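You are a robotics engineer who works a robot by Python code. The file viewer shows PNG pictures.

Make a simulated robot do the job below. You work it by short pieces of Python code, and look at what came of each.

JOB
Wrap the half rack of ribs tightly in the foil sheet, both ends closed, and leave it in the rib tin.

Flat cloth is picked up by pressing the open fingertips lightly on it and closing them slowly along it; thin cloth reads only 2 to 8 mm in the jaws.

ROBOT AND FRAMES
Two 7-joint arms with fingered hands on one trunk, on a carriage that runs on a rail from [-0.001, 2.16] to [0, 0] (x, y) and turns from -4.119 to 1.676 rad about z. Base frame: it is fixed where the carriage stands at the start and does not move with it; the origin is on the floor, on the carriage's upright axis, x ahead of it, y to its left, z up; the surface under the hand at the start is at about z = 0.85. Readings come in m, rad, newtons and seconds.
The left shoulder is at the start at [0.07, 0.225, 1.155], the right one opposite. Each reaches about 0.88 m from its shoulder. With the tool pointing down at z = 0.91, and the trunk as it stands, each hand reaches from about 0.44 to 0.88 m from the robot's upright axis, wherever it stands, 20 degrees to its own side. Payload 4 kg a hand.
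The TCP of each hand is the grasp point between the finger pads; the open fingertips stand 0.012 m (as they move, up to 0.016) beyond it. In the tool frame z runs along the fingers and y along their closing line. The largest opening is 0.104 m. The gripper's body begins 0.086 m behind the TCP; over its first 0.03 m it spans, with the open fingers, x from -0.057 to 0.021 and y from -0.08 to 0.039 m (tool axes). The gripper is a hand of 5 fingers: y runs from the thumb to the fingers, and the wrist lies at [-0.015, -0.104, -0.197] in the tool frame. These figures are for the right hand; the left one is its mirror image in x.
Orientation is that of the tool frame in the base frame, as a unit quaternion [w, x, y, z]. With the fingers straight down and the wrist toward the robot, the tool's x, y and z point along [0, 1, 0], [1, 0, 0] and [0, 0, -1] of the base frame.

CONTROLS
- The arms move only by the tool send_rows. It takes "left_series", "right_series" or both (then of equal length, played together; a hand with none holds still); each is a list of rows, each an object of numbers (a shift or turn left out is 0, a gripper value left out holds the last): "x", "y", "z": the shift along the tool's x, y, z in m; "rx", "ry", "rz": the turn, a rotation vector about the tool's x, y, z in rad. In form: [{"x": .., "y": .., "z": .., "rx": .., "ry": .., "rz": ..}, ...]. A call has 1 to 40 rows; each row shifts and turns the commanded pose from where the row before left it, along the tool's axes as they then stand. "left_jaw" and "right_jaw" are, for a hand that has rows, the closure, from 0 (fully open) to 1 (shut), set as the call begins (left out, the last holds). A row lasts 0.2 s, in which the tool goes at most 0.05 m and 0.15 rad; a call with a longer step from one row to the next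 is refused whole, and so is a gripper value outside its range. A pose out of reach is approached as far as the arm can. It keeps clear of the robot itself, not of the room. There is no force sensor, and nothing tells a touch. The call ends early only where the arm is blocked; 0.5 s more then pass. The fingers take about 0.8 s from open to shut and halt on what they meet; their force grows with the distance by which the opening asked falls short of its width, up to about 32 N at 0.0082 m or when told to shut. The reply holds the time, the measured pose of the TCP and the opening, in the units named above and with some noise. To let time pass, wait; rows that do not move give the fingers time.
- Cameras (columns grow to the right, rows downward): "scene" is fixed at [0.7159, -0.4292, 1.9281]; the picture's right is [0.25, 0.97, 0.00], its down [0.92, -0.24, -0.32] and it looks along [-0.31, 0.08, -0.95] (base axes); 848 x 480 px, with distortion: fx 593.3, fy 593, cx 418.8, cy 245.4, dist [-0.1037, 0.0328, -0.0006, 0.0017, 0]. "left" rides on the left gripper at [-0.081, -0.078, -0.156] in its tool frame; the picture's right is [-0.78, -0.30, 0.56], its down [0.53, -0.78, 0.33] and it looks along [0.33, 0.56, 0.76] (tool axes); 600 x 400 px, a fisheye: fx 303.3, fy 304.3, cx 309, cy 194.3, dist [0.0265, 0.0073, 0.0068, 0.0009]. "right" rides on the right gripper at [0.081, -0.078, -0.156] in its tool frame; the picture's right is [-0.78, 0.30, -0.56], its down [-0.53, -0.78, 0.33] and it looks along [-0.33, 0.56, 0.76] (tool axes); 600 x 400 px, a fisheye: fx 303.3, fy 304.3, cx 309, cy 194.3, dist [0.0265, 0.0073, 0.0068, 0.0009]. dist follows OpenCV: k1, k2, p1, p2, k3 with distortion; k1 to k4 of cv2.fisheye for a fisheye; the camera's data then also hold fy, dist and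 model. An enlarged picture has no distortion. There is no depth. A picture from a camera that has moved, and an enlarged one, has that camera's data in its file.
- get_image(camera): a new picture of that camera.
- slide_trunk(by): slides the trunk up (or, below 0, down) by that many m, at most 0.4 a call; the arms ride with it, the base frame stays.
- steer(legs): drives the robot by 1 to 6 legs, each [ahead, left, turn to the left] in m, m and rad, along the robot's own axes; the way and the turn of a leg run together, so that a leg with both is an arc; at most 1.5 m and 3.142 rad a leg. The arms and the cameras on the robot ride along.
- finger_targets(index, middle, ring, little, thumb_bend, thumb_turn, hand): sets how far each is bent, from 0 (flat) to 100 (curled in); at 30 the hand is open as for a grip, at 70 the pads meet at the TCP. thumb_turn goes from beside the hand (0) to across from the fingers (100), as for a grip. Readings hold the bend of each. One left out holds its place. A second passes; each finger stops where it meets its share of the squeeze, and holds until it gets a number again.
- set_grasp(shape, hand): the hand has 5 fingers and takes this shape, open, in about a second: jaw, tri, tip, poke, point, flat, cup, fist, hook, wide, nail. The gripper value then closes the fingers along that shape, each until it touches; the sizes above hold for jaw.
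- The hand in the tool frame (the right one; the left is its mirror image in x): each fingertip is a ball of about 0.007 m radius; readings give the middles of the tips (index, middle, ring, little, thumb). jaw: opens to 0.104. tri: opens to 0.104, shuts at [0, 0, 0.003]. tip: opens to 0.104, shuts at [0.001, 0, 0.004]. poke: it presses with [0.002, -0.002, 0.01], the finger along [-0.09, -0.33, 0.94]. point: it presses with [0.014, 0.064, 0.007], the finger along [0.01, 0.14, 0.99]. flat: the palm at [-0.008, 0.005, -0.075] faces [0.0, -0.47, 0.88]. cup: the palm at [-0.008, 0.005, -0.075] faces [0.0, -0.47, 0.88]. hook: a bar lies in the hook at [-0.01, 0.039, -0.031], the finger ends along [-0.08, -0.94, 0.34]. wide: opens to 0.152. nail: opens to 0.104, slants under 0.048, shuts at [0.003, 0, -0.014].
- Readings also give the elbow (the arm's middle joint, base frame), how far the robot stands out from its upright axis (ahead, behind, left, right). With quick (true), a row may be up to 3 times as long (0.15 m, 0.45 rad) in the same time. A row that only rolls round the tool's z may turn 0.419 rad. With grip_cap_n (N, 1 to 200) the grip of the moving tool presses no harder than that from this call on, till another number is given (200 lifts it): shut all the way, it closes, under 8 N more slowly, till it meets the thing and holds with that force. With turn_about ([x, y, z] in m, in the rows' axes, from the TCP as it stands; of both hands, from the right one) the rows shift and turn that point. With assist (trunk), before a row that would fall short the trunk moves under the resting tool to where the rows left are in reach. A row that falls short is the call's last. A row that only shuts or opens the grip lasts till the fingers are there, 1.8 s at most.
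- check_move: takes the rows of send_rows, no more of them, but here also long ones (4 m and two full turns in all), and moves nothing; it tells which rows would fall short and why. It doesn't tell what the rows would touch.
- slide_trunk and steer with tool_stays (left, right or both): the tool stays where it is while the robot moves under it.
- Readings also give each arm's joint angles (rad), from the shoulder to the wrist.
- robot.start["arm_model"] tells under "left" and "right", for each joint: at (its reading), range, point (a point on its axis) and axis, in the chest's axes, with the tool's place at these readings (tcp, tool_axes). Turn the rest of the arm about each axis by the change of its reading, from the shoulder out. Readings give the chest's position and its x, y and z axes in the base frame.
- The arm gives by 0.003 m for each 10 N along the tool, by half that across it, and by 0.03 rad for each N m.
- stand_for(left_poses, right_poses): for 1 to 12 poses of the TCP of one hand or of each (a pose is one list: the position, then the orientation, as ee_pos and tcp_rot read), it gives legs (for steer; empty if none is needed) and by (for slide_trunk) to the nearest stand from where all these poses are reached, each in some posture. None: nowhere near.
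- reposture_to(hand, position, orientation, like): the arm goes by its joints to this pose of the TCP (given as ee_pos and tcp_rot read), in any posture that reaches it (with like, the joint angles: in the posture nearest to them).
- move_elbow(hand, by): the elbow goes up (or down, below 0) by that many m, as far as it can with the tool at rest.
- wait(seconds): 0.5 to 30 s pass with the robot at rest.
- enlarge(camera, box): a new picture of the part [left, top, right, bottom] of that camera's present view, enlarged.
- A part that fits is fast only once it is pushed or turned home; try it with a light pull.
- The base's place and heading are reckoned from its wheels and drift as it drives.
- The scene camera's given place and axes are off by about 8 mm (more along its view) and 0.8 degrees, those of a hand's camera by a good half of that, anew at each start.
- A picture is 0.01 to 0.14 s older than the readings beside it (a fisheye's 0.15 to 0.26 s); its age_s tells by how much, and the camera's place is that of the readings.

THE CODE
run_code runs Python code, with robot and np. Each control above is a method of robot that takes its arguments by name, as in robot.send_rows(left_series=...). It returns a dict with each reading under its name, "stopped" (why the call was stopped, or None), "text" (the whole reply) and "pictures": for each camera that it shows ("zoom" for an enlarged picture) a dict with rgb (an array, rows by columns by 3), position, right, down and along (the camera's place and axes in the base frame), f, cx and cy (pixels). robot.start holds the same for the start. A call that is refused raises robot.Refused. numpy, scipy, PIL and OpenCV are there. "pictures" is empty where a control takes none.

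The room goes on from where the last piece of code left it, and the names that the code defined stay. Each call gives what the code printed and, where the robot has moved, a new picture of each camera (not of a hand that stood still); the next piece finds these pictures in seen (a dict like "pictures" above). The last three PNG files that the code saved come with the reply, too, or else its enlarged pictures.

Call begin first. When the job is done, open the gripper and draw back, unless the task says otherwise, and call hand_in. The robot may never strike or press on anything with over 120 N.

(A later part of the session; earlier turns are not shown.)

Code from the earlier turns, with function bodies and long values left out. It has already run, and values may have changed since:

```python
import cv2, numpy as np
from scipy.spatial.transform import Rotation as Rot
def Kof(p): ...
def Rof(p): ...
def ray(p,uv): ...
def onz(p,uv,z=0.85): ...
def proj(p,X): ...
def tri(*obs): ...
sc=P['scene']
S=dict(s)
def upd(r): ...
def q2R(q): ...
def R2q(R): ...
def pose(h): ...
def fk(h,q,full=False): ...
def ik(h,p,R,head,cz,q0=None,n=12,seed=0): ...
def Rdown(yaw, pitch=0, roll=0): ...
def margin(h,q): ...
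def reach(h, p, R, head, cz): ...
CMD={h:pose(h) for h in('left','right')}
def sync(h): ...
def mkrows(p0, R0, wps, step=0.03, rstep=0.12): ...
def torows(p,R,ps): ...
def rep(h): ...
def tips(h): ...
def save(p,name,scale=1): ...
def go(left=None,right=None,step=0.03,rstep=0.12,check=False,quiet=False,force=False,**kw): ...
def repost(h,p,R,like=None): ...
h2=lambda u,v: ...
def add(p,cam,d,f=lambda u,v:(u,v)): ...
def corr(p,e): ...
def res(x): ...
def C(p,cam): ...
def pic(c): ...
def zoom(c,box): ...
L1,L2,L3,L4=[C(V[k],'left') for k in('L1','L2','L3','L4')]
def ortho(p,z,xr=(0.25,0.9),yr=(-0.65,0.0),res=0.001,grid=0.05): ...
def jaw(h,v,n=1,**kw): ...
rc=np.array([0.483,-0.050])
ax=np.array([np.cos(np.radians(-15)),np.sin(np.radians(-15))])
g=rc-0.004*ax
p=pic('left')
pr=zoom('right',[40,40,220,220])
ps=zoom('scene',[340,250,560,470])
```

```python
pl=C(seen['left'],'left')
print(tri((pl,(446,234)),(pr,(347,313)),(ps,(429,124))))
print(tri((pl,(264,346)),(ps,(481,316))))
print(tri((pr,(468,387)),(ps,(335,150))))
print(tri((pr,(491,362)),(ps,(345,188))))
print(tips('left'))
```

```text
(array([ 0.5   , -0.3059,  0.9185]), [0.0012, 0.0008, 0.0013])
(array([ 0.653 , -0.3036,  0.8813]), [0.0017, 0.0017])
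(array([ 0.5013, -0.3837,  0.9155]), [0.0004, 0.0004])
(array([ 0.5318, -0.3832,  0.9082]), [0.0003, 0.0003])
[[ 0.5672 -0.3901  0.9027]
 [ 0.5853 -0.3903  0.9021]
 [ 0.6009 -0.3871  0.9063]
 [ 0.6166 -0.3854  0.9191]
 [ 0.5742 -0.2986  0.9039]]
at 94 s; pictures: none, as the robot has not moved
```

```python
Rl=Rot.from_euler('y',-12,degrees=True).as_matrix()@Rdown(-90)
go(left=[((0.5745,-0.344,0.90),Rl,4),((0.5745,-0.344,0.878),None,6)])
for z in (0.875,0.872,0.870):
    go(left=[((0.5745,-0.344,z),None,2)])
    if pose('left')[0][2]-z>0.003: break
zoom('right',[40,40,220,220])
jaw('left',0.0,5); print(S['left_grip_width'])
go(left=[((0.5745,-0.344,0.93),None,6),((0.58,-0.15,0.98),Rdown(-80))])
ps=zoom('scene',[340,250,560,470])
```

```text
left pos [ 0.574  -0.342   0.8797] err mm [-0.5  2.   1.7] rot err [-0.002 -0.003 -0.004] w 0.0793 q [ 1.26  0.27 -1.32  1.25  1.14 -0.96 -0.18] cz 1.1596
left pos [ 0.5749 -0.3429  0.8752] err mm [0.4 1.1 0.2] rot err [-0.002 -0.003 -0.004] w 0.0793 q [ 1.26  0.27 -1.32  1.24  1.14 -0.95 -0.19] cz 1.1596
left pos [ 0.5742 -0.3427  0.8736] err mm [-0.3  1.3  1.6] rot err [-0.002 -0.001 -0.002] w 0.0782 q [ 1.26  0.27 -1.32  1.24  1.14 -0.95 -0.19] cz 1.1596
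left pos [ 0.5744 -0.343   0.8731] err mm [-0.1  1.   3.1] rot err [-0.004 -0.001 -0.002] w 0.0774 q [ 1.25  0.27 -1.32  1.24  1.14 -0.95 -0.19] cz 1.1595
0.0978
left pos [ 0.5818 -0.1498  0.9808] err mm [1.8 0.2 0.8] rot err [-0.002  0.002 -0.002] w 0.0978 q [ 1.31  0.81 -1.16  1.72  1.46 -1.17 -0.05] cz 1.1593
at 108 s; pictures: scene, left, 130_zoom.png, 134_zoom.png
```

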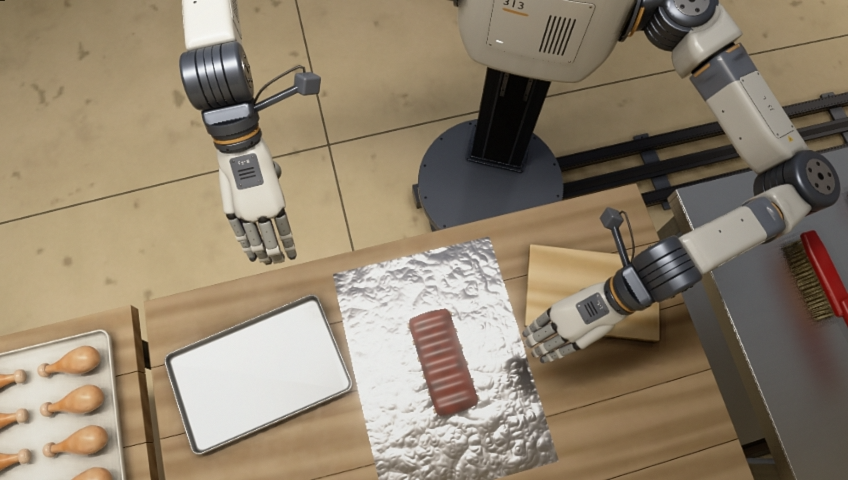

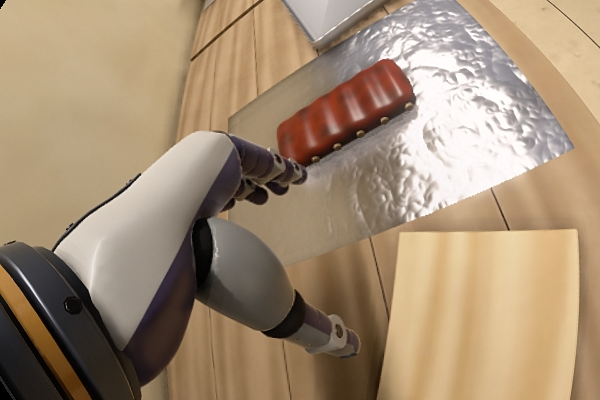

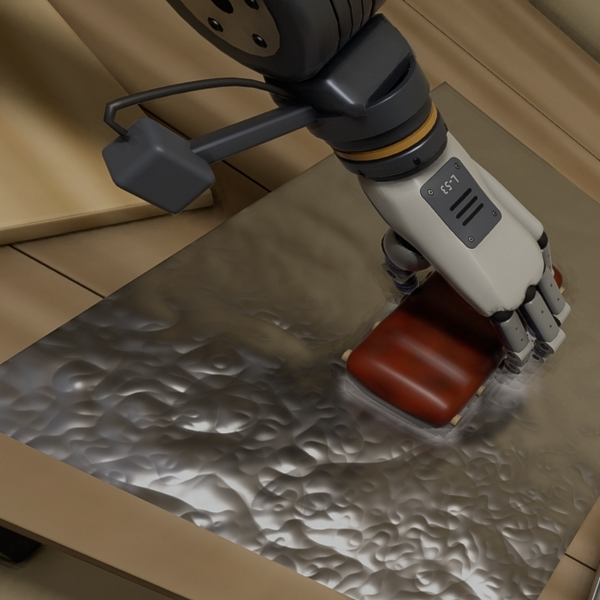

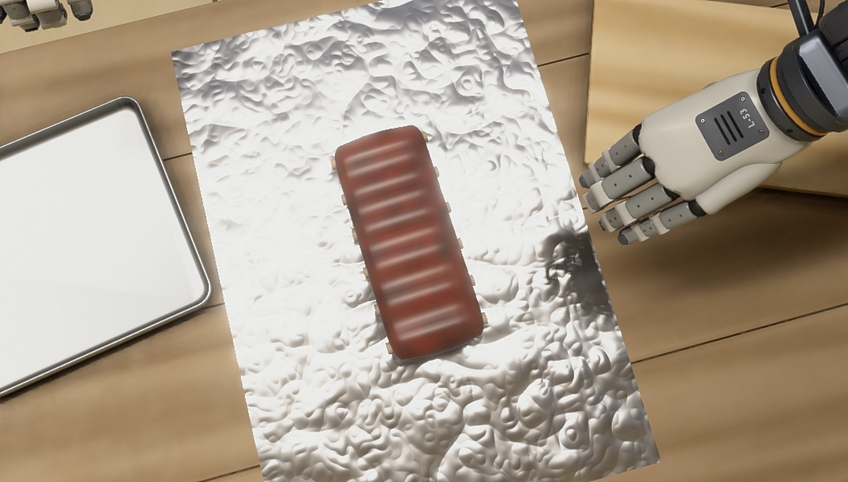

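```python
def top(z=0.851,xr=(0.3,0.85),yr=(-0.62,-0.07),res=0.0007,name='top.png'):
    c=C(sc,'scene'); uv=proj(c,[[x,y,z] for x in xr for y in yr])
    b=[max(0,uv[:,0].min()),max(0,uv[:,1].min()),min(848,uv[:,0].max()),min(480,uv[:,1].max())]
    p=zoom('scene',b); save(ortho(p,z,xr,yr,res),name); return p
def look(cam,X,half,name=None):
    p=pic(cam); uv=proj(p,X)[0]; H,W=p['rgb'].shape[:2]; a=W/H if cam=='scene' else 1.0
    b=[max(0,uv[0]-half*a),max(0,uv[1]-half),min(W,uv[0]+half*a),min(H,uv[1]+half)]
    q=zoom(cam,b)
    if name: save(q,name)
    return q
go(right=[((0.38,-0.45,1.00),Rdown(0,55))],check=True)
for q in ik('right',(0.38,-0.45,1.00),Rdown(0,55),-0.498,1.159,n=10):
    _,_,pp,_=fk('right',q,True); print('  ',np.round(q,2),'m %.2f'%margin('right',q),'elbow z %.2f'%(pp[3][2]+1.156))
top(0.865)
```

```text
every row is in reach
right fingertips at the last pose, as now bent (base frame): [[0.415, -0.443, 1.046], [0.416, -0.46, 1.046], [0.413, -0.477, 1.048], [0.396, -0.492, 1.058], [0.347, -0.449, 0.951]]
   [ 0.    0.57  0.07  2.19 -2.11  0.54  2.85] m 0.15 elbow z 0.87
   [ 2.    1.25 -2.54  2.19 -1.08 -0.71  2.53] m 0.03 elbow z 1.19
   [ 0.35 -0.37  0.67  2.19  0.92 -1.46 -0.98] m 0.03 elbow z 0.86
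   [ 0.2  -0.15  0.48  2.19  1.01 -1.23 -0.82] m 0.25 elbow z 0.83
   [ 0.35 -0.37  0.67  2.19  0.92 -1.46 -0.98] m 0.03 elbow z 0.86
   [ 0.02  0.89 -0.13  2.19 -2.5   0.28 -2.86] m 0.15 elbow z 0.94
   [ 0.01  0.49  0.11  2.19  1.06 -0.62 -0.37] m 0.32 elbow z 0.86
   [ 0.05  1.   -0.22  2.19 -2.83  0.22 -2.46] m 0.03 elbow z 0.97
at 110 s; pictures: scene, top.png
```

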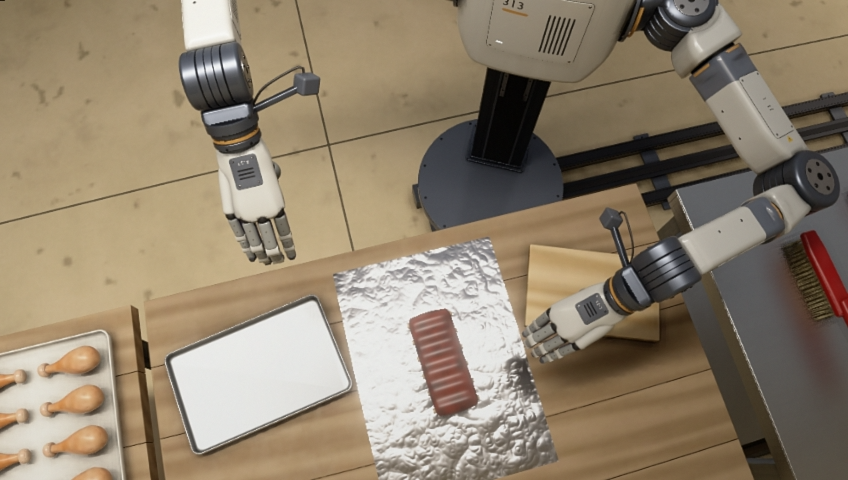

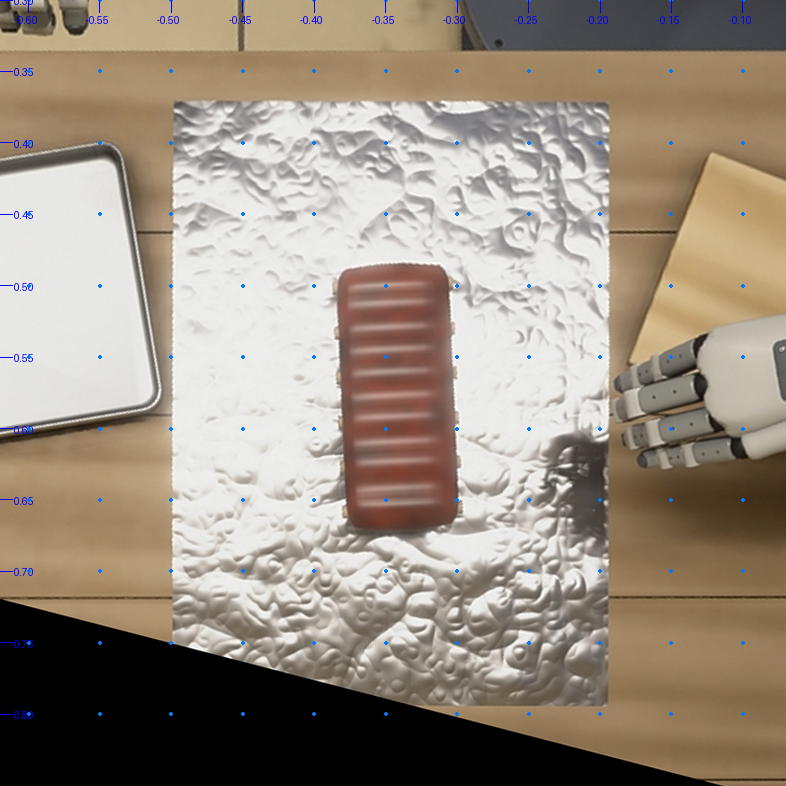

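```python
go(right=[((0.38,-0.45,1.00),Rdown(0,55))])
print(S['right_elbow'])
upd(robot.wait(seconds=0.5))
def rectview(p,X,fov=50,size=(800,500)):
    # upright pinhole view toward X from the picture p
    o=np.array(p['position']); a=np.array(X)-o; a/=np.linalg.norm(a); rt=np.cross(a,[0,0,1.]); rt/=np.linalg.norm(rt); dn=np.cross(a,rt)
    f=size[0]/2/np.tan(np.radians(fov/2)); U,W=np.meshgrid(np.arange(size[0])-size[0]/2,np.arange(size[1])-size[1]/2)
    D=a+U[...,None]/f*rt+W[...,None]/f*dn
    uv=proj(p,o+D.reshape(-1,3)).astype(np.float32).reshape(size[1],size[0],2)
    im=cv2.remap(p['rgb'],uv[...,0],uv[...,1],cv2.INTER_CUBIC)
    return dict(rgb=im,position=o,right=rt,down=dn,along=a,f=f,cx=size[0]/2,cy=size[1]/2)
def side(cam,X,fov=50,name='side.png',gain=1.0):
    p=pic(cam); v=rectview(p,X,fov); H,W=p['rgb'].shape[:2]
    edge=[(u,w) for u in (0,400,799) for w in (0,250,499)]
    uv=proj(p,[ray(v,e)[0]+ray(v,e)[1] for e in edge])
    b=[max(0,uv[:,0].min()),max(0,uv[:,1].min()),min(W,uv[:,0].max()),min(H,uv[:,1].max())]
    try:
        q=zoom(cam,b); v2=rectview(q,X,fov); m=v2['rgb'].sum(2)==0; m=cv2.dilate(m.astype(np.uint8),np.ones((5,5),np.uint8))>0
        v2['rgb'][m]=v['rgb'][m]; v=v2
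    except Exception as e: print('zoom failed',e)
    if gain!=1: v['rgb']=np.clip(255*(v['rgb']/255.)**(1/gain),0,255).astype(np.uint8)
    if name: save(v,name)
    return v
v=side('right',(0.56,-0.33,0.87),60,gain=1.3)
```

```text
right pos [ 0.3799 -0.4467  0.998 ] err mm [-0.1  3.3 -2. ] rot err [-0.001 -0.005  0.001] w 0.1038 q [-1.18  1.88  0.64  2.2  -1.08 -0.7   2.52] cz 1.1594
[-0.099, -0.5701, 1.1877]
at 116 s; pictures: scene, right, side.png
```

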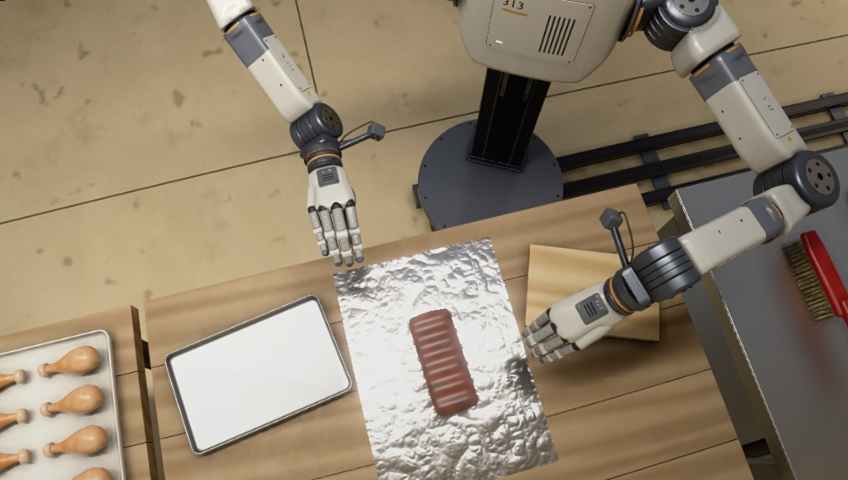

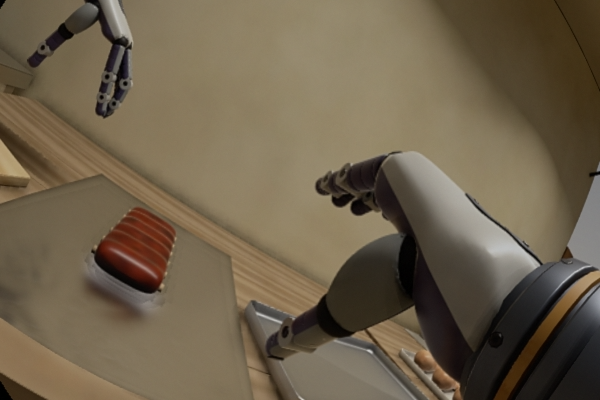

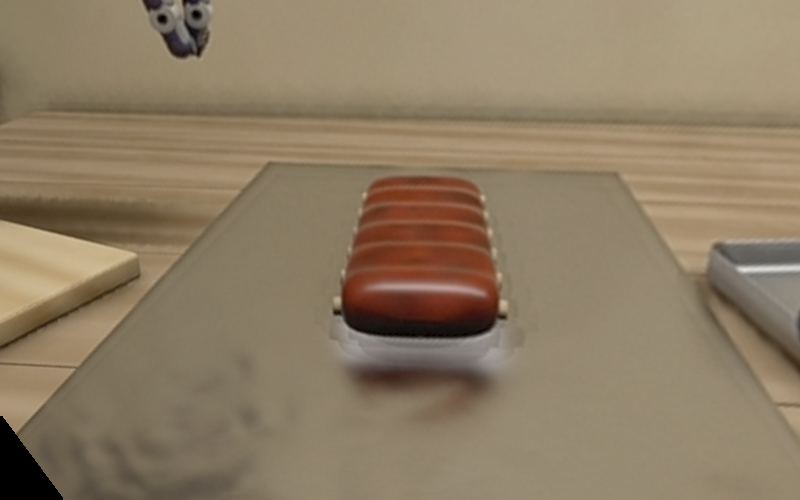

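```python
go(right=[((0.37,-0.38,0.99),Rdown(12,45))],left=[((0.595,-0.245,0.92),Rdown(-90,-1))])
def fing(h,f=None,tb=None,tt=None,**kw):
    a=dict(hand=h)
    if f is not None: a.update(index=f,middle=f,ring=f,little=f)
    if tb is not None: a['thumb_bend']=tb
    if tt is not None: a['thumb_turn']=tt
    a.update(kw); return upd(robot.finger_targets(**a))
fing('left',69,38,99); fing('left',69,38,99); print(S['left_bend'],S['left_fingertips'])
def touch(h,zmin,press=0.002,dz=0.001,zexp=None):
    # go down in small steps until the tool lags its aim by press
    p0,R0=CMD[h]; z=p0[2]; es=[]
    while z>zmin:
        z-=dz; go(**{h:[((p0[0],p0[1],z),None),(None,None)]},quiet=True)
        p,_=pose(h); e=p[2]-z; es.append((round(z,4),round(float(p[2]),4)))
        if e>press and (zexp is None or (tips(h)[:,2].min()-0.007)<zexp): break
    print(es); return e
go(left=[((0.595,-0.245,0.867),None,6)])
touch('left',0.857,0.002,zexp=0.8535); rep('left'); print(tips('left'))
v=side('right',(0.58,-0.26,0.87),45,gain=1.3)
look('left',(0.595,-0.22,0.85),110,'a.png');
```

```text
left pos [ 0.5946 -0.2443  0.92  ] err mm [-0.4  0.7  0. ] rot err [ 0.001  0.    -0.004] w 0.0978 q [ 1.28  0.51 -1.21  1.35  1.47 -1.12 -0.33] cz 1.1558
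right pos [ 0.3688 -0.3786  0.9888] err mm [-1.2  1.4 -1.2] rot err [-0.001 -0.003 -0.006] w 0.1038 q [-0.95  2.    0.45  2.29 -1.02 -0.54  2.54] cz 1.1558
[69.0, 69.0, 69.0, 68.0, 41.0, 99.0] [[-0.0055, 0.0087, 0.0039], [0.0113, 0.0078, 0.0045], [0.0271, 0.0091, 0.0002], [0.0434, 0.011, -0.0121], [-0.0011, -0.0495, 0.0029]]
left pos [ 0.5953 -0.2444  0.8657] err mm [ 0.3  0.6 -1.3] rot err [-0.001  0.    -0.004] w 0.0437 q [ 1.2   0.5  -1.24  1.32  1.44 -1.03 -0.38] cz 1.1584
[(np.float64(0.866), 0.8655), (np.float64(0.865), 0.8649), (np.float64(0.864), 0.8647), (np.float64(0.863), 0.8628), (np.float64(0.862), 0.8629), (np.float64(0.861), 0.8621), (np.float64(0.86), 0.8621)]
left pos [ 0.5953 -0.2445  0.8621] err mm [0.3 0.5 2.1] rot err [-0.007 -0.002 -0.004] w 0.0434 q [ 1.19  0.5  -1.24  1.32  1.44 -1.02 -0.38] cz 1.1595
[[ 0.5898 -0.2531  0.8581]
 [ 0.6066 -0.2523  0.8575]
 [ 0.6224 -0.2537  0.8619]
 [ 0.6386 -0.2558  0.8742]
 [ 0.5944 -0.195   0.8597]]
at 127 s; pictures: scene, right, left, side.png, a.png
```

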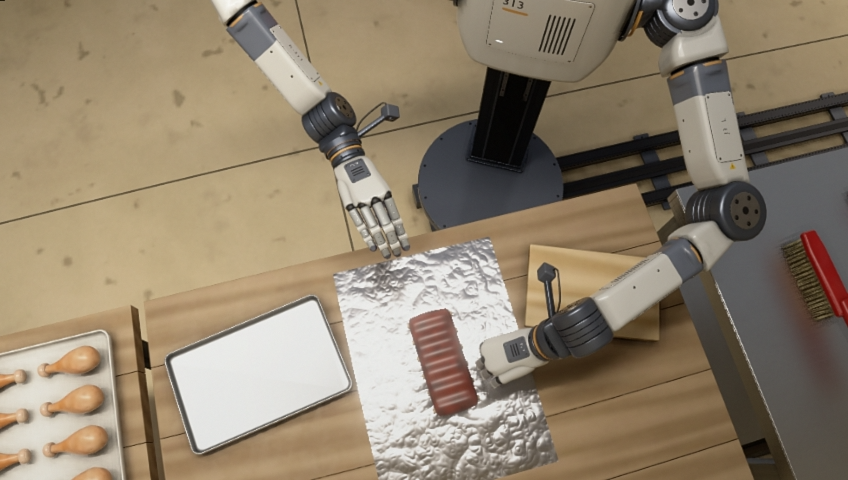

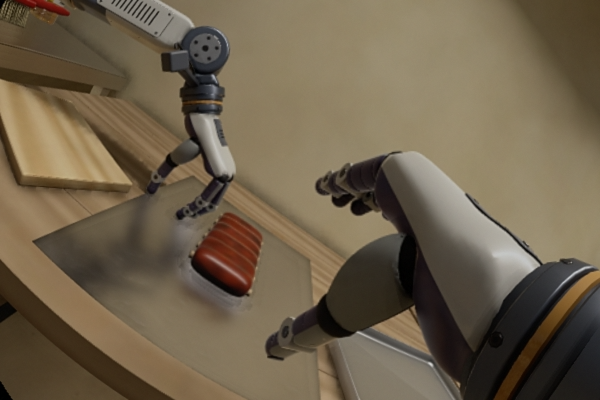

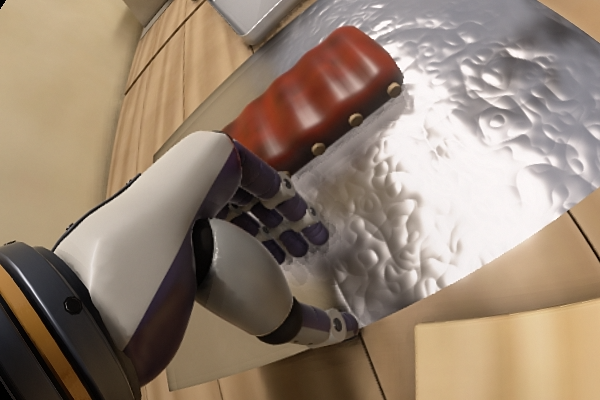

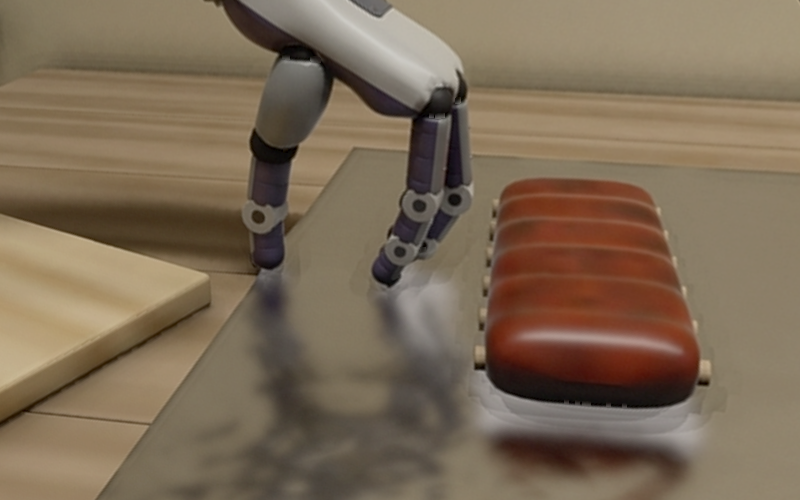

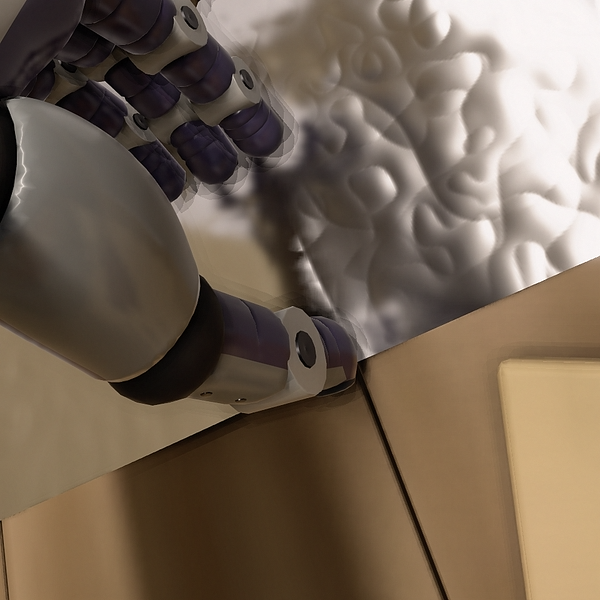

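```python
go(left=[((0.595,-0.245,0.865),None,2),((0.595,-0.248,0.865),Rdown(-90,2),3)])
touch('left',0.857,0.002,zexp=0.8535); rep('left'); print(tips('left'))
for tb in (44,48,52):
    fing('left',None,tb); print(S['left_bend'],tips('left')[[0,1,4]].ravel())
v=side('right',(0.58,-0.26,0.87),45,gain=1.3)
look('left',(0.595,-0.22,0.85),110,'a.png');
```

```text
left pos [ 0.5949 -0.2465  0.8652] err mm [-0.1  1.5  0.2] rot err [ 0.003 -0.    -0.002] w 0.0439 q [ 1.18  0.51 -1.22  1.34  1.44 -1.   -0.39] cz 1.1585
[(np.float64(0.864), 0.8663), (np.float64(0.863), 0.8644), (np.float64(0.862), 0.8622), (np.float64(0.861), 0.8622), (np.float64(0.86), 0.8619), (np.float64(0.859), 0.8617)]
left pos [ 0.5947 -0.2476  0.8617] err mm [-0.3  0.4  2.7] rot err [ 0.003 -0.    -0.002] w 0.044 q [ 1.17  0.51 -1.22  1.33  1.44 -0.99 -0.4 ] cz 1.1586
[[ 0.5892 -0.2564  0.8581]
 [ 0.606  -0.2556  0.8575]
 [ 0.6218 -0.2568  0.8618]
 [ 0.6381 -0.2583  0.8741]
 [ 0.5937 -0.1982  0.8572]]
[70.0, 69.0, 69.0, 68.0, 54.0, 99.0] [ 0.5898 -0.2559  0.8603  0.6063 -0.2566  0.8609  0.5933 -0.2139  0.8594]
[70.0, 69.0, 69.0, 68.0, 41.0, 100.0] [ 0.5889 -0.2569  0.8564  0.6055 -0.2569  0.8563  0.6039 -0.1988  0.8568]
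[68.0, 70.0, 69.0, 68.0, 55.0, 100.0] [ 0.5864 -0.2562  0.8579  0.6035 -0.2566  0.8577  0.5935 -0.2161  0.8582]
at 137 s; pictures: scene, left, side.png, a.png
```

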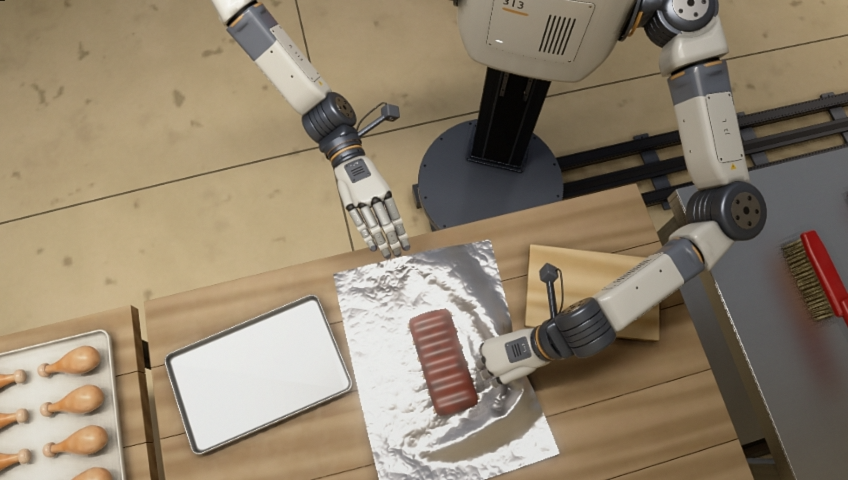

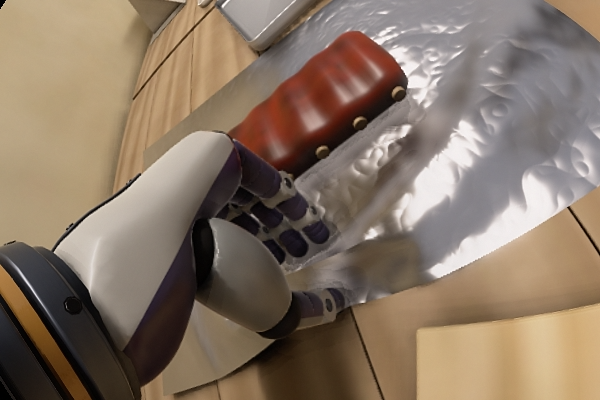

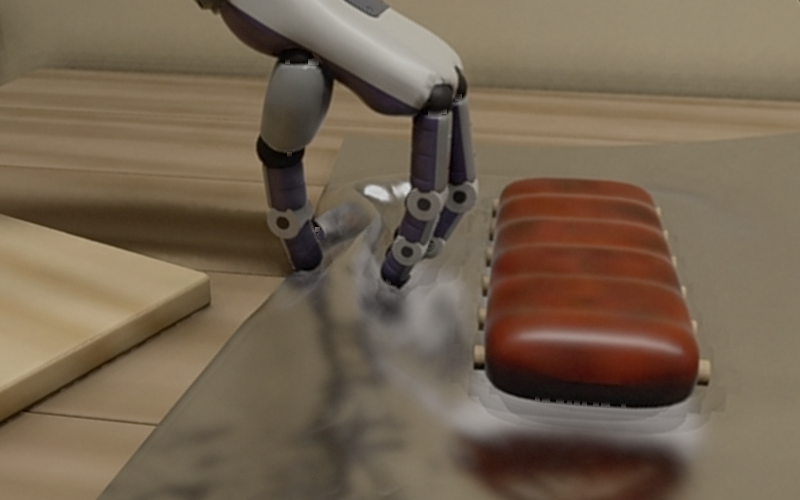

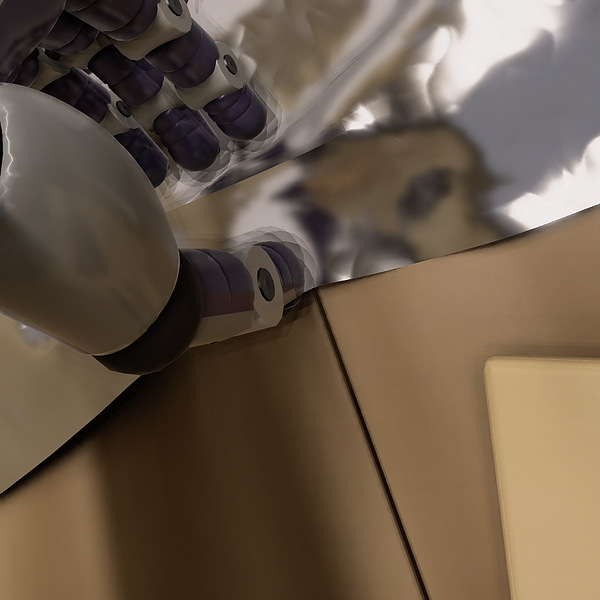

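```python
for tb in (62,68,76):
    fing('left',None,tb); print(S['left_bend'],tips('left')[[0,1,4]].ravel(),S['left_grip_width'])
v=side('right',(0.58,-0.28,0.87),55,gain=1.3)
look('left',(0.595,-0.24,0.85),110,'a.png');
```

```text
[68.0, 70.0, 69.0, 68.0, 63.0, 100.0] [ 0.5874 -0.2572  0.8587  0.6045 -0.2576  0.8585  0.5915 -0.2319  0.8585] 0.0113
[69.0, 70.0, 69.0, 68.0, 70.0, 100.0] [ 0.589  -0.2556  0.8604  0.6061 -0.256   0.8602  0.5945 -0.2316  0.8593] 0.0106
[64.0, 69.0, 69.0, 68.0, 72.0, 100.0] [ 0.5888 -0.2582  0.8579  0.6058 -0.2558  0.8598  0.5921 -0.2464  0.8633] 0.0
at 143 s; pictures: scene, left, side.png, a.png
```

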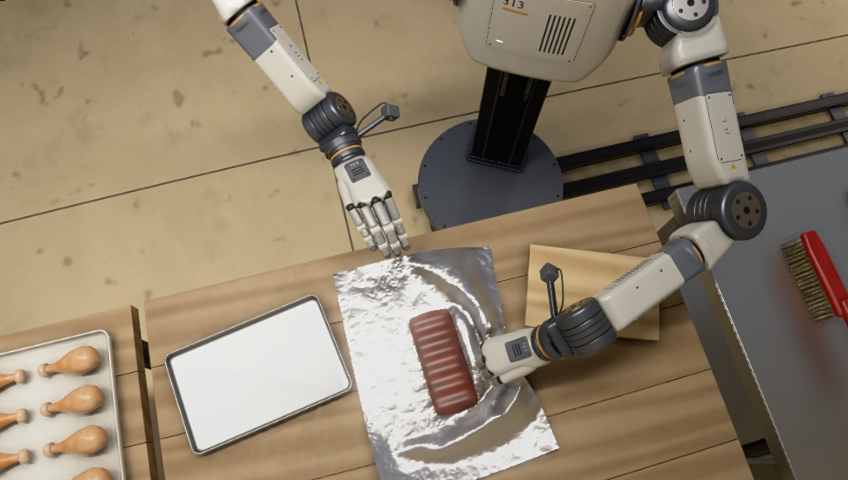

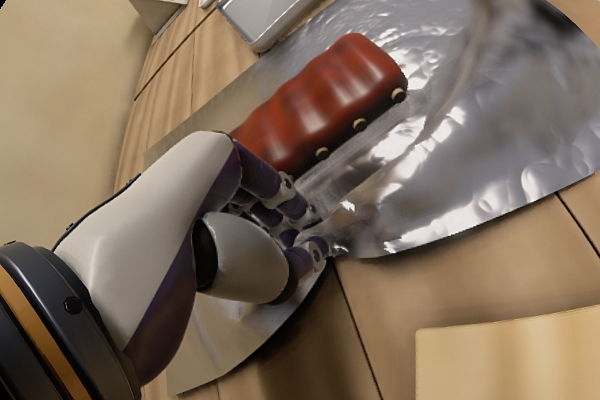

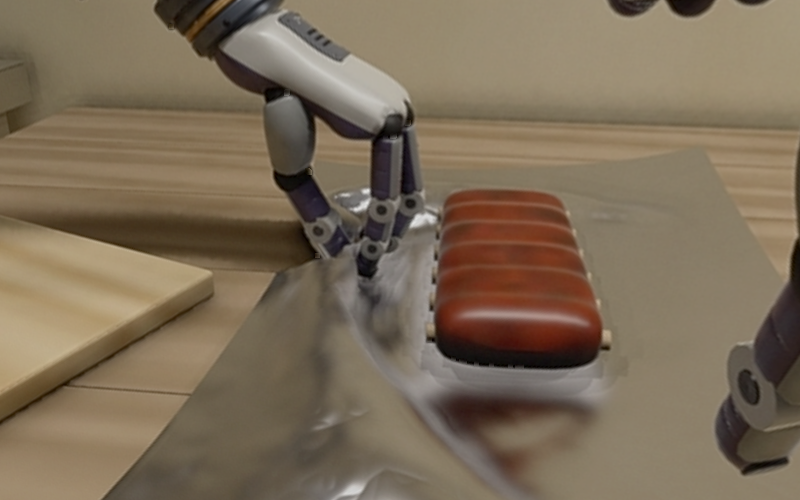

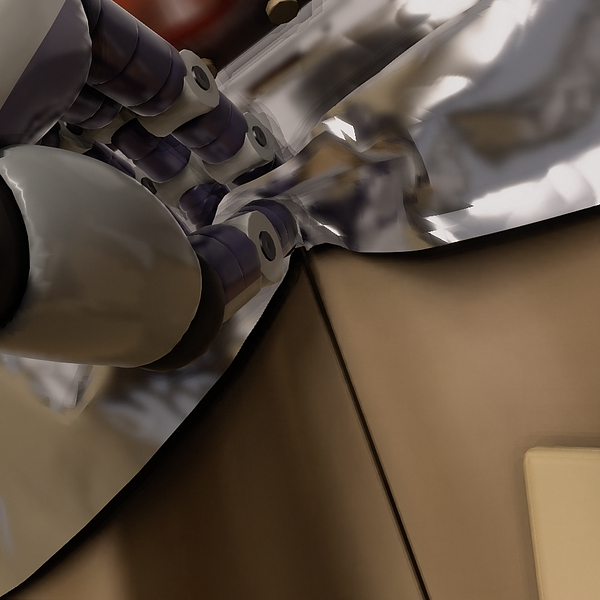

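```python
go(left=[((0.595,-0.250,0.875),Rdown(-90,2),4),((0.595,-0.262,0.897),Rdown(-90,8),6)])
print(S['left_bend'],S['left_grip_width'])
v=side('right',(0.58,-0.30,0.87),65,gain=1.3)
top(0.865);
```

```text
left pos [ 0.5948 -0.2599  0.8966] err mm [-0.2  2.1 -0.4] rot err [-0.     0.002  0.002] w 0.0 q [ 1.17  0.52 -1.16  1.37  1.47 -0.95 -0.4 ] cz 1.1595
[63.0, 69.0, 69.0, 68.0, 72.0, 100.0] 0.0
at 146 s; pictures: scene, left, side.png, top.png
```

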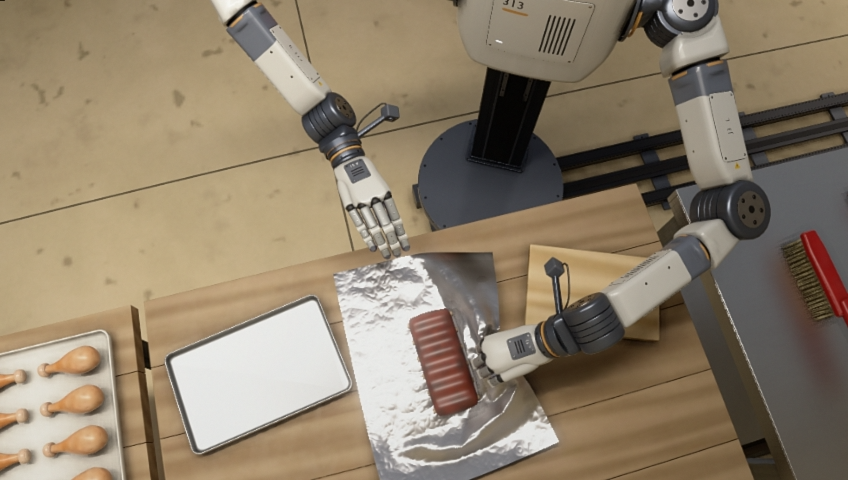

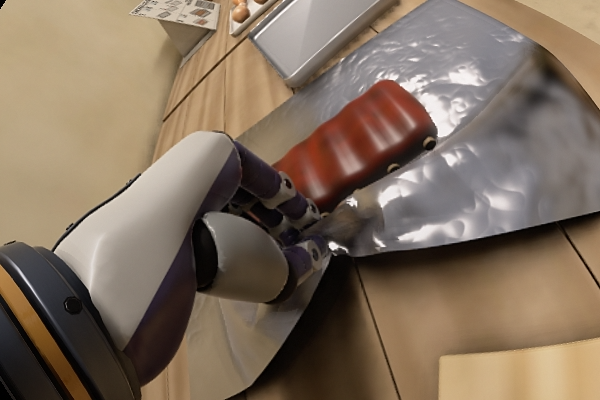

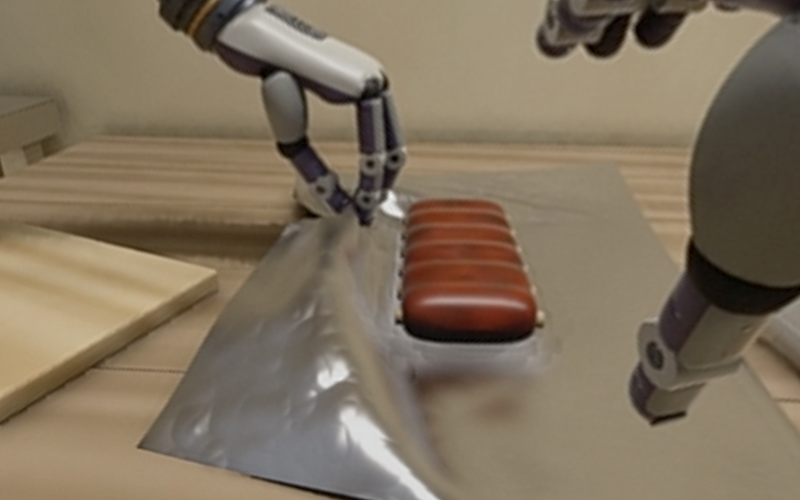

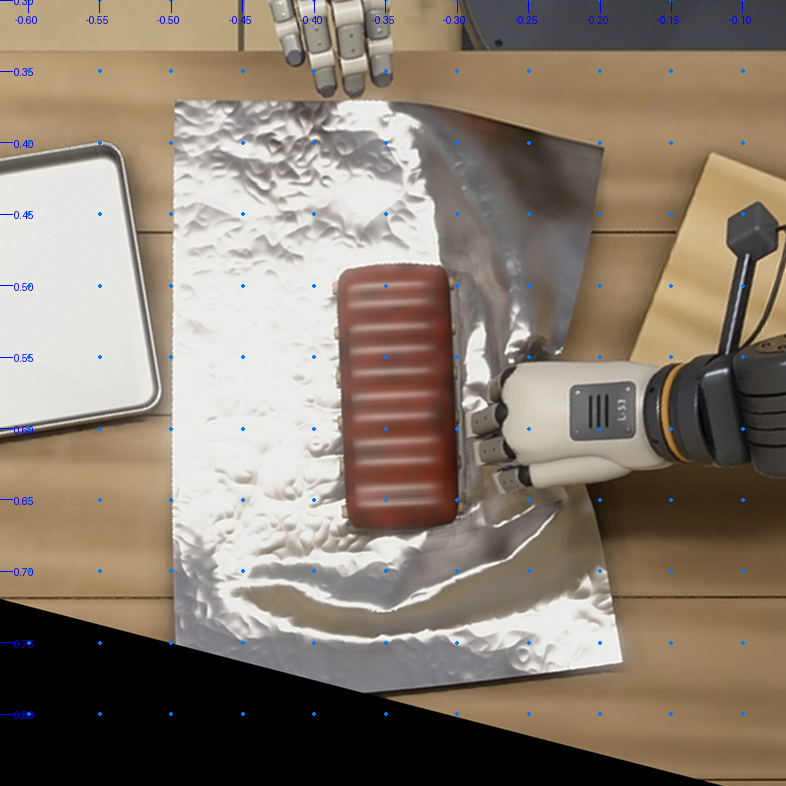

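```python
fing('left',None,55); fing('left',64,42)
go(left=[((0.595,-0.25,0.94),None,4),((0.60,-0.13,0.96),Rdown(-90,25))])
v=side('right',(0.58,-0.30,0.87),65,gain=1.3)
top(0.865);
```

```text
left pos [ 0.6016 -0.1287  0.9627] err mm [1.6 1.3 2.7] rot err [ 0.003 -0.003  0.007] w 0.0441 q [ 0.95  0.98 -0.91  1.71  1.85 -0.8  -0.68] cz 1.1581
at 150 s; pictures: scene, left, side.png, top.png
```

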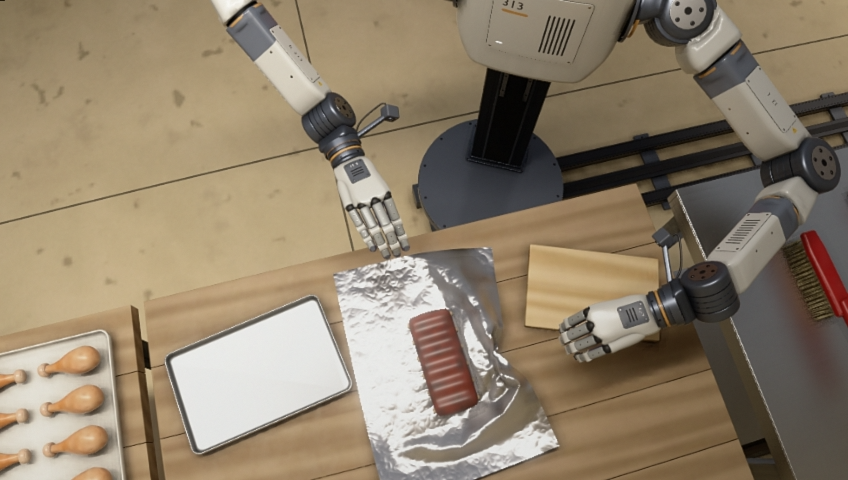

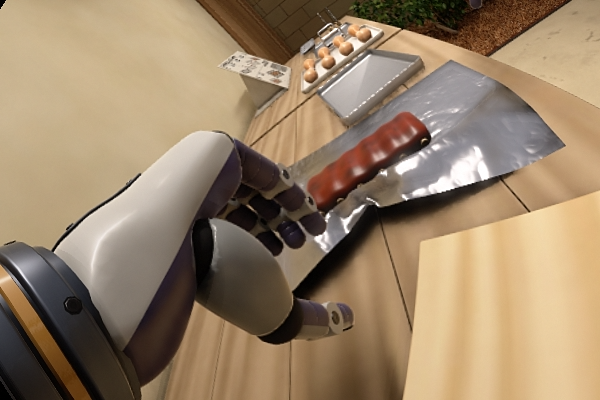

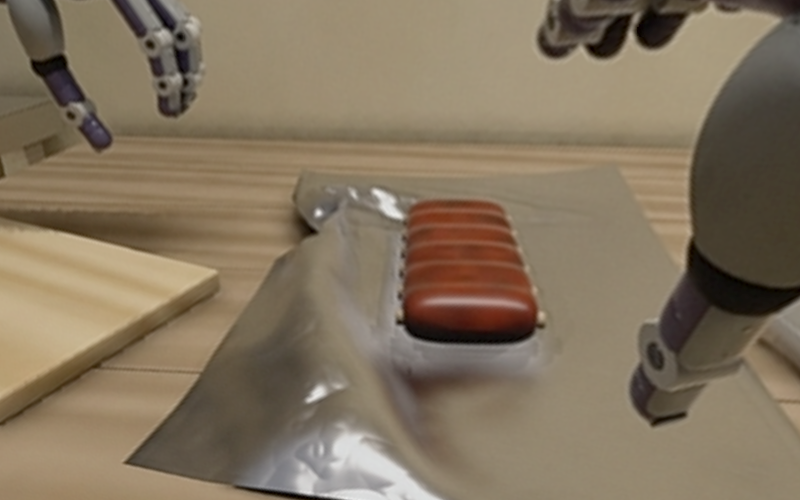

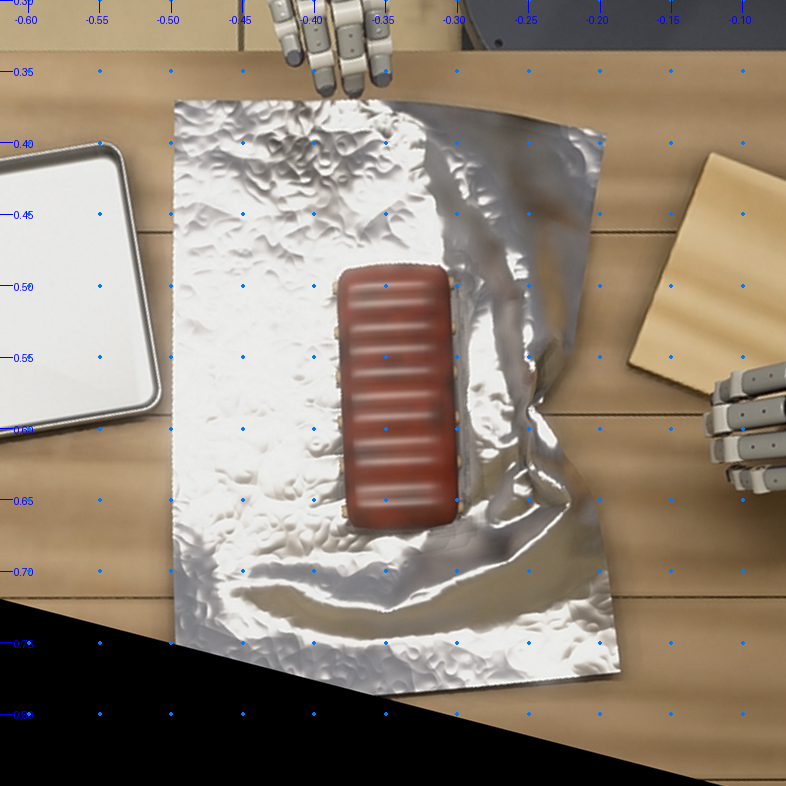

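```python
pl=C(seen['left'],'left'); ps=pic('scene')
print(tri((pl,(376,206)),(ps,(501,352))))
fing('left',10,30,0); fing('left',10,30,0); fing('left',10,30,0); print(S['left_bend'],S['left_fingertips'])
def at(h,X,R,k=1,off=None):
    # TCP pose that puts fingertip k (or tool point off) at X
    o=np.array(S[h+'_fingertips'][k]) if off is None else np.array(off)
    return (np.array(X,float)-R@o,R)
R=Rdown(-90,15)
go(left=[at('left',(0.61,-0.17,0.92),R),at('left',(0.61,-0.185,0.861),R)+(6,)])
print(tips('left'))
v=side('right',(0.58,-0.27,0.87),55,gain=1.3)
side('left',(0.60,-0.25,0.87),60,'a.png');
```

```text
(array([ 0.5848, -0.2394,  0.8745]), [0.0053, 0.0053])
[8.0, 10.0, 10.0, 7.0, 33.0, 18.0] [[-0.0095, 0.0868, -0.0138], [0.0106, 0.0915, -0.0082], [0.0308, 0.0853, -0.013], [0.0506, 0.0709, -0.0313], [-0.1014, -0.0384, -0.0569]]
left pos [ 0.5985 -0.0971  0.8298] err mm [-0.9  1.6  0.4] rot err [ 0.001  0.004 -0.003] w 0.1499 q [ 0.82  0.95 -1.    1.6   1.77 -0.77 -0.81] cz 1.1582
[[ 0.5895 -0.1749  0.8633]
 [ 0.609  -0.1834  0.8613]
 [ 0.6295 -0.1763  0.8652]
 [ 0.6491 -0.1577  0.8781]
 [ 0.4906 -0.0482  0.9001]]
at 156 s; pictures: scene, left, side.png, a.png
```

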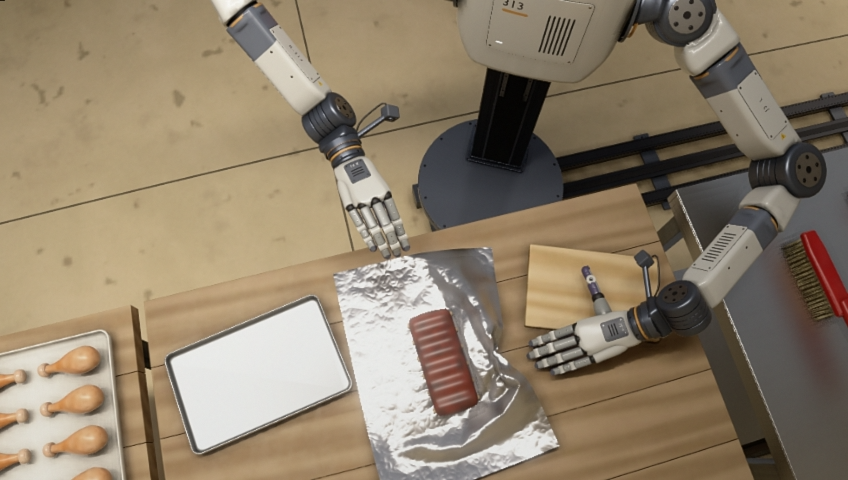

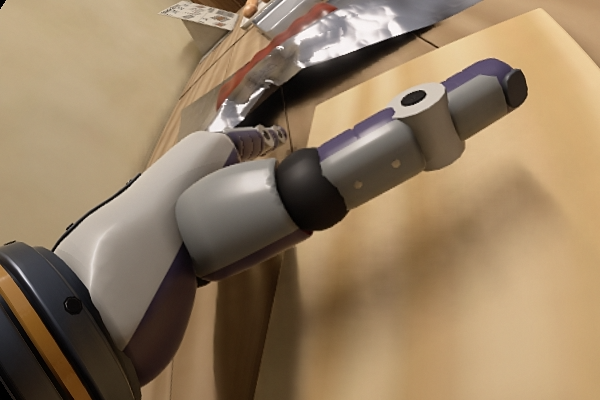

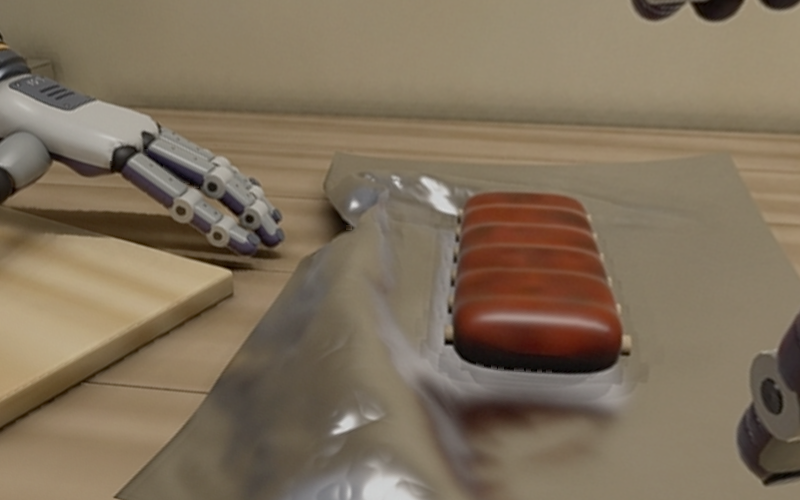

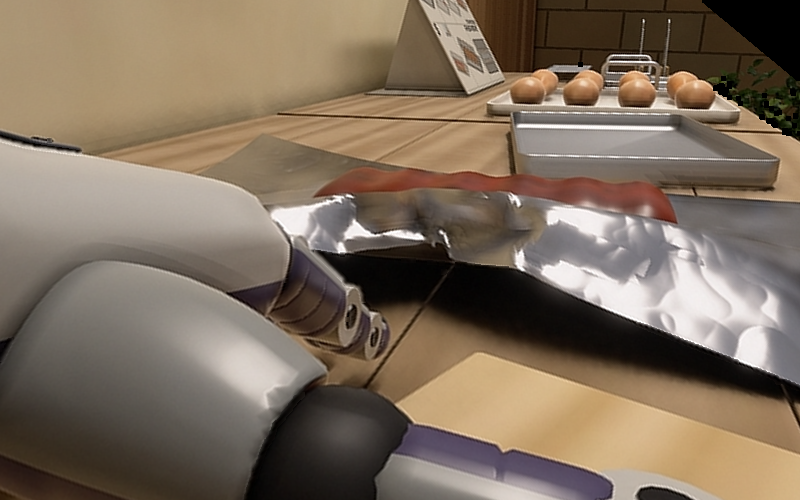

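```python
go(left=[at('left',(0.60,-0.205,0.859),R)+(4,),at('left',(0.60,-0.255,0.859),R)+(10,)])
print(tips('left'))
v=side('right',(0.58,-0.27,0.87),55,gain=1.3)
side('left',(0.60,-0.28,0.87),70,'a.png');
```

```text
left pos [ 0.5889 -0.1686  0.8284] err mm [-0.5  0.1  1. ] rot err [ 0.001  0.003 -0.004] w 0.15 q [ 0.89  0.78 -1.06  1.54  1.61 -0.76 -0.65] cz 1.1581
[[ 0.5805 -0.2476  0.8629]
 [ 0.5992 -0.2549  0.8599]
 [ 0.6198 -0.2479  0.8638]
 [ 0.6394 -0.2293  0.8768]
 [ 0.4817 -0.12    0.8993]]
at 160 s; pictures: scene, left, side.png, a.png
```

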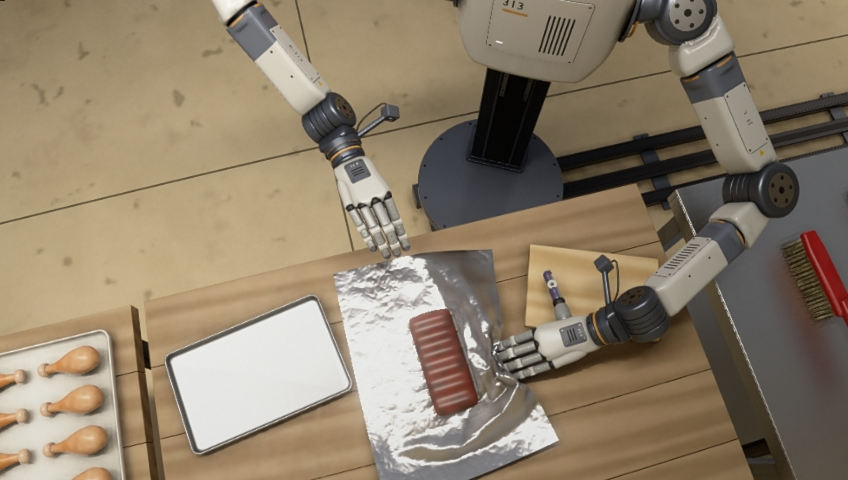

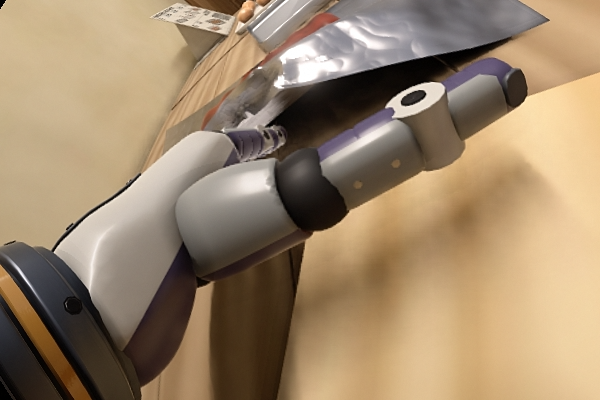

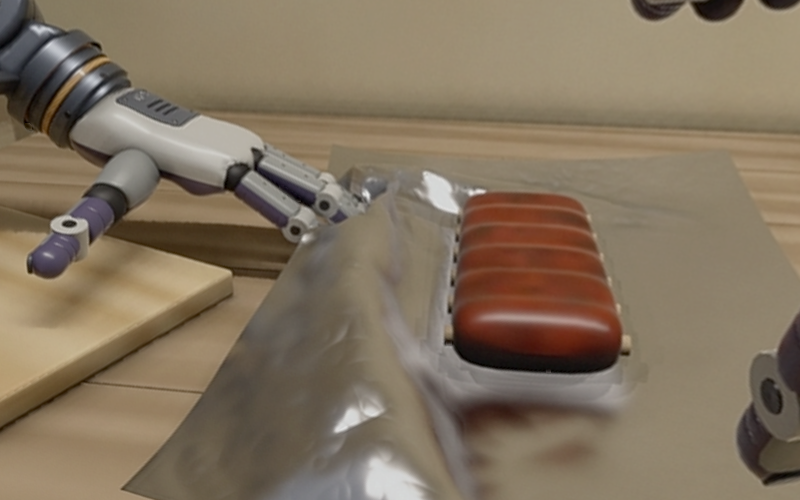

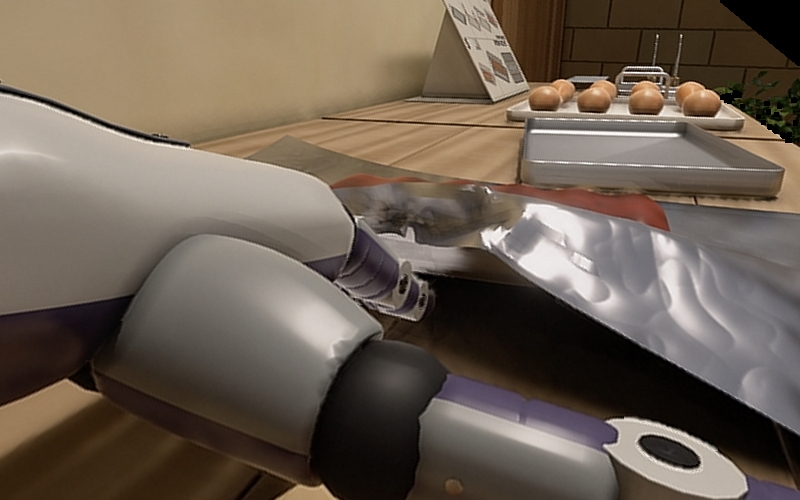

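```python
go(left=[at('left',(0.60,-0.265,0.875),R)+(4,),at('left',(0.60,-0.28,0.905),Rdown(-90,5))+(8,)])
print(tips('left'))
v=side('right',(0.58,-0.29,0.88),60,gain=1.3)
side('left',(0.60,-0.28,0.89),80,'a.png');
top(0.87);
```

```text
left pos [ 0.5888 -0.1894  0.8909] err mm [-0.6  0.2  2. ] rot err [ 0.001  0.002 -0.002] w 0.1503 q [ 1.13  0.71 -1.14  1.55  1.49 -0.99 -0.39] cz 1.1573
[[ 0.5785 -0.2731  0.9109]
 [ 0.5992 -0.2799  0.9069]
 [ 0.6194 -0.2752  0.911 ]
 [ 0.6393 -0.2575  0.9281]
 [ 0.4813 -0.1541  0.969 ]]
at 163 s; pictures: scene, left, side.png, a.png, top.png
```

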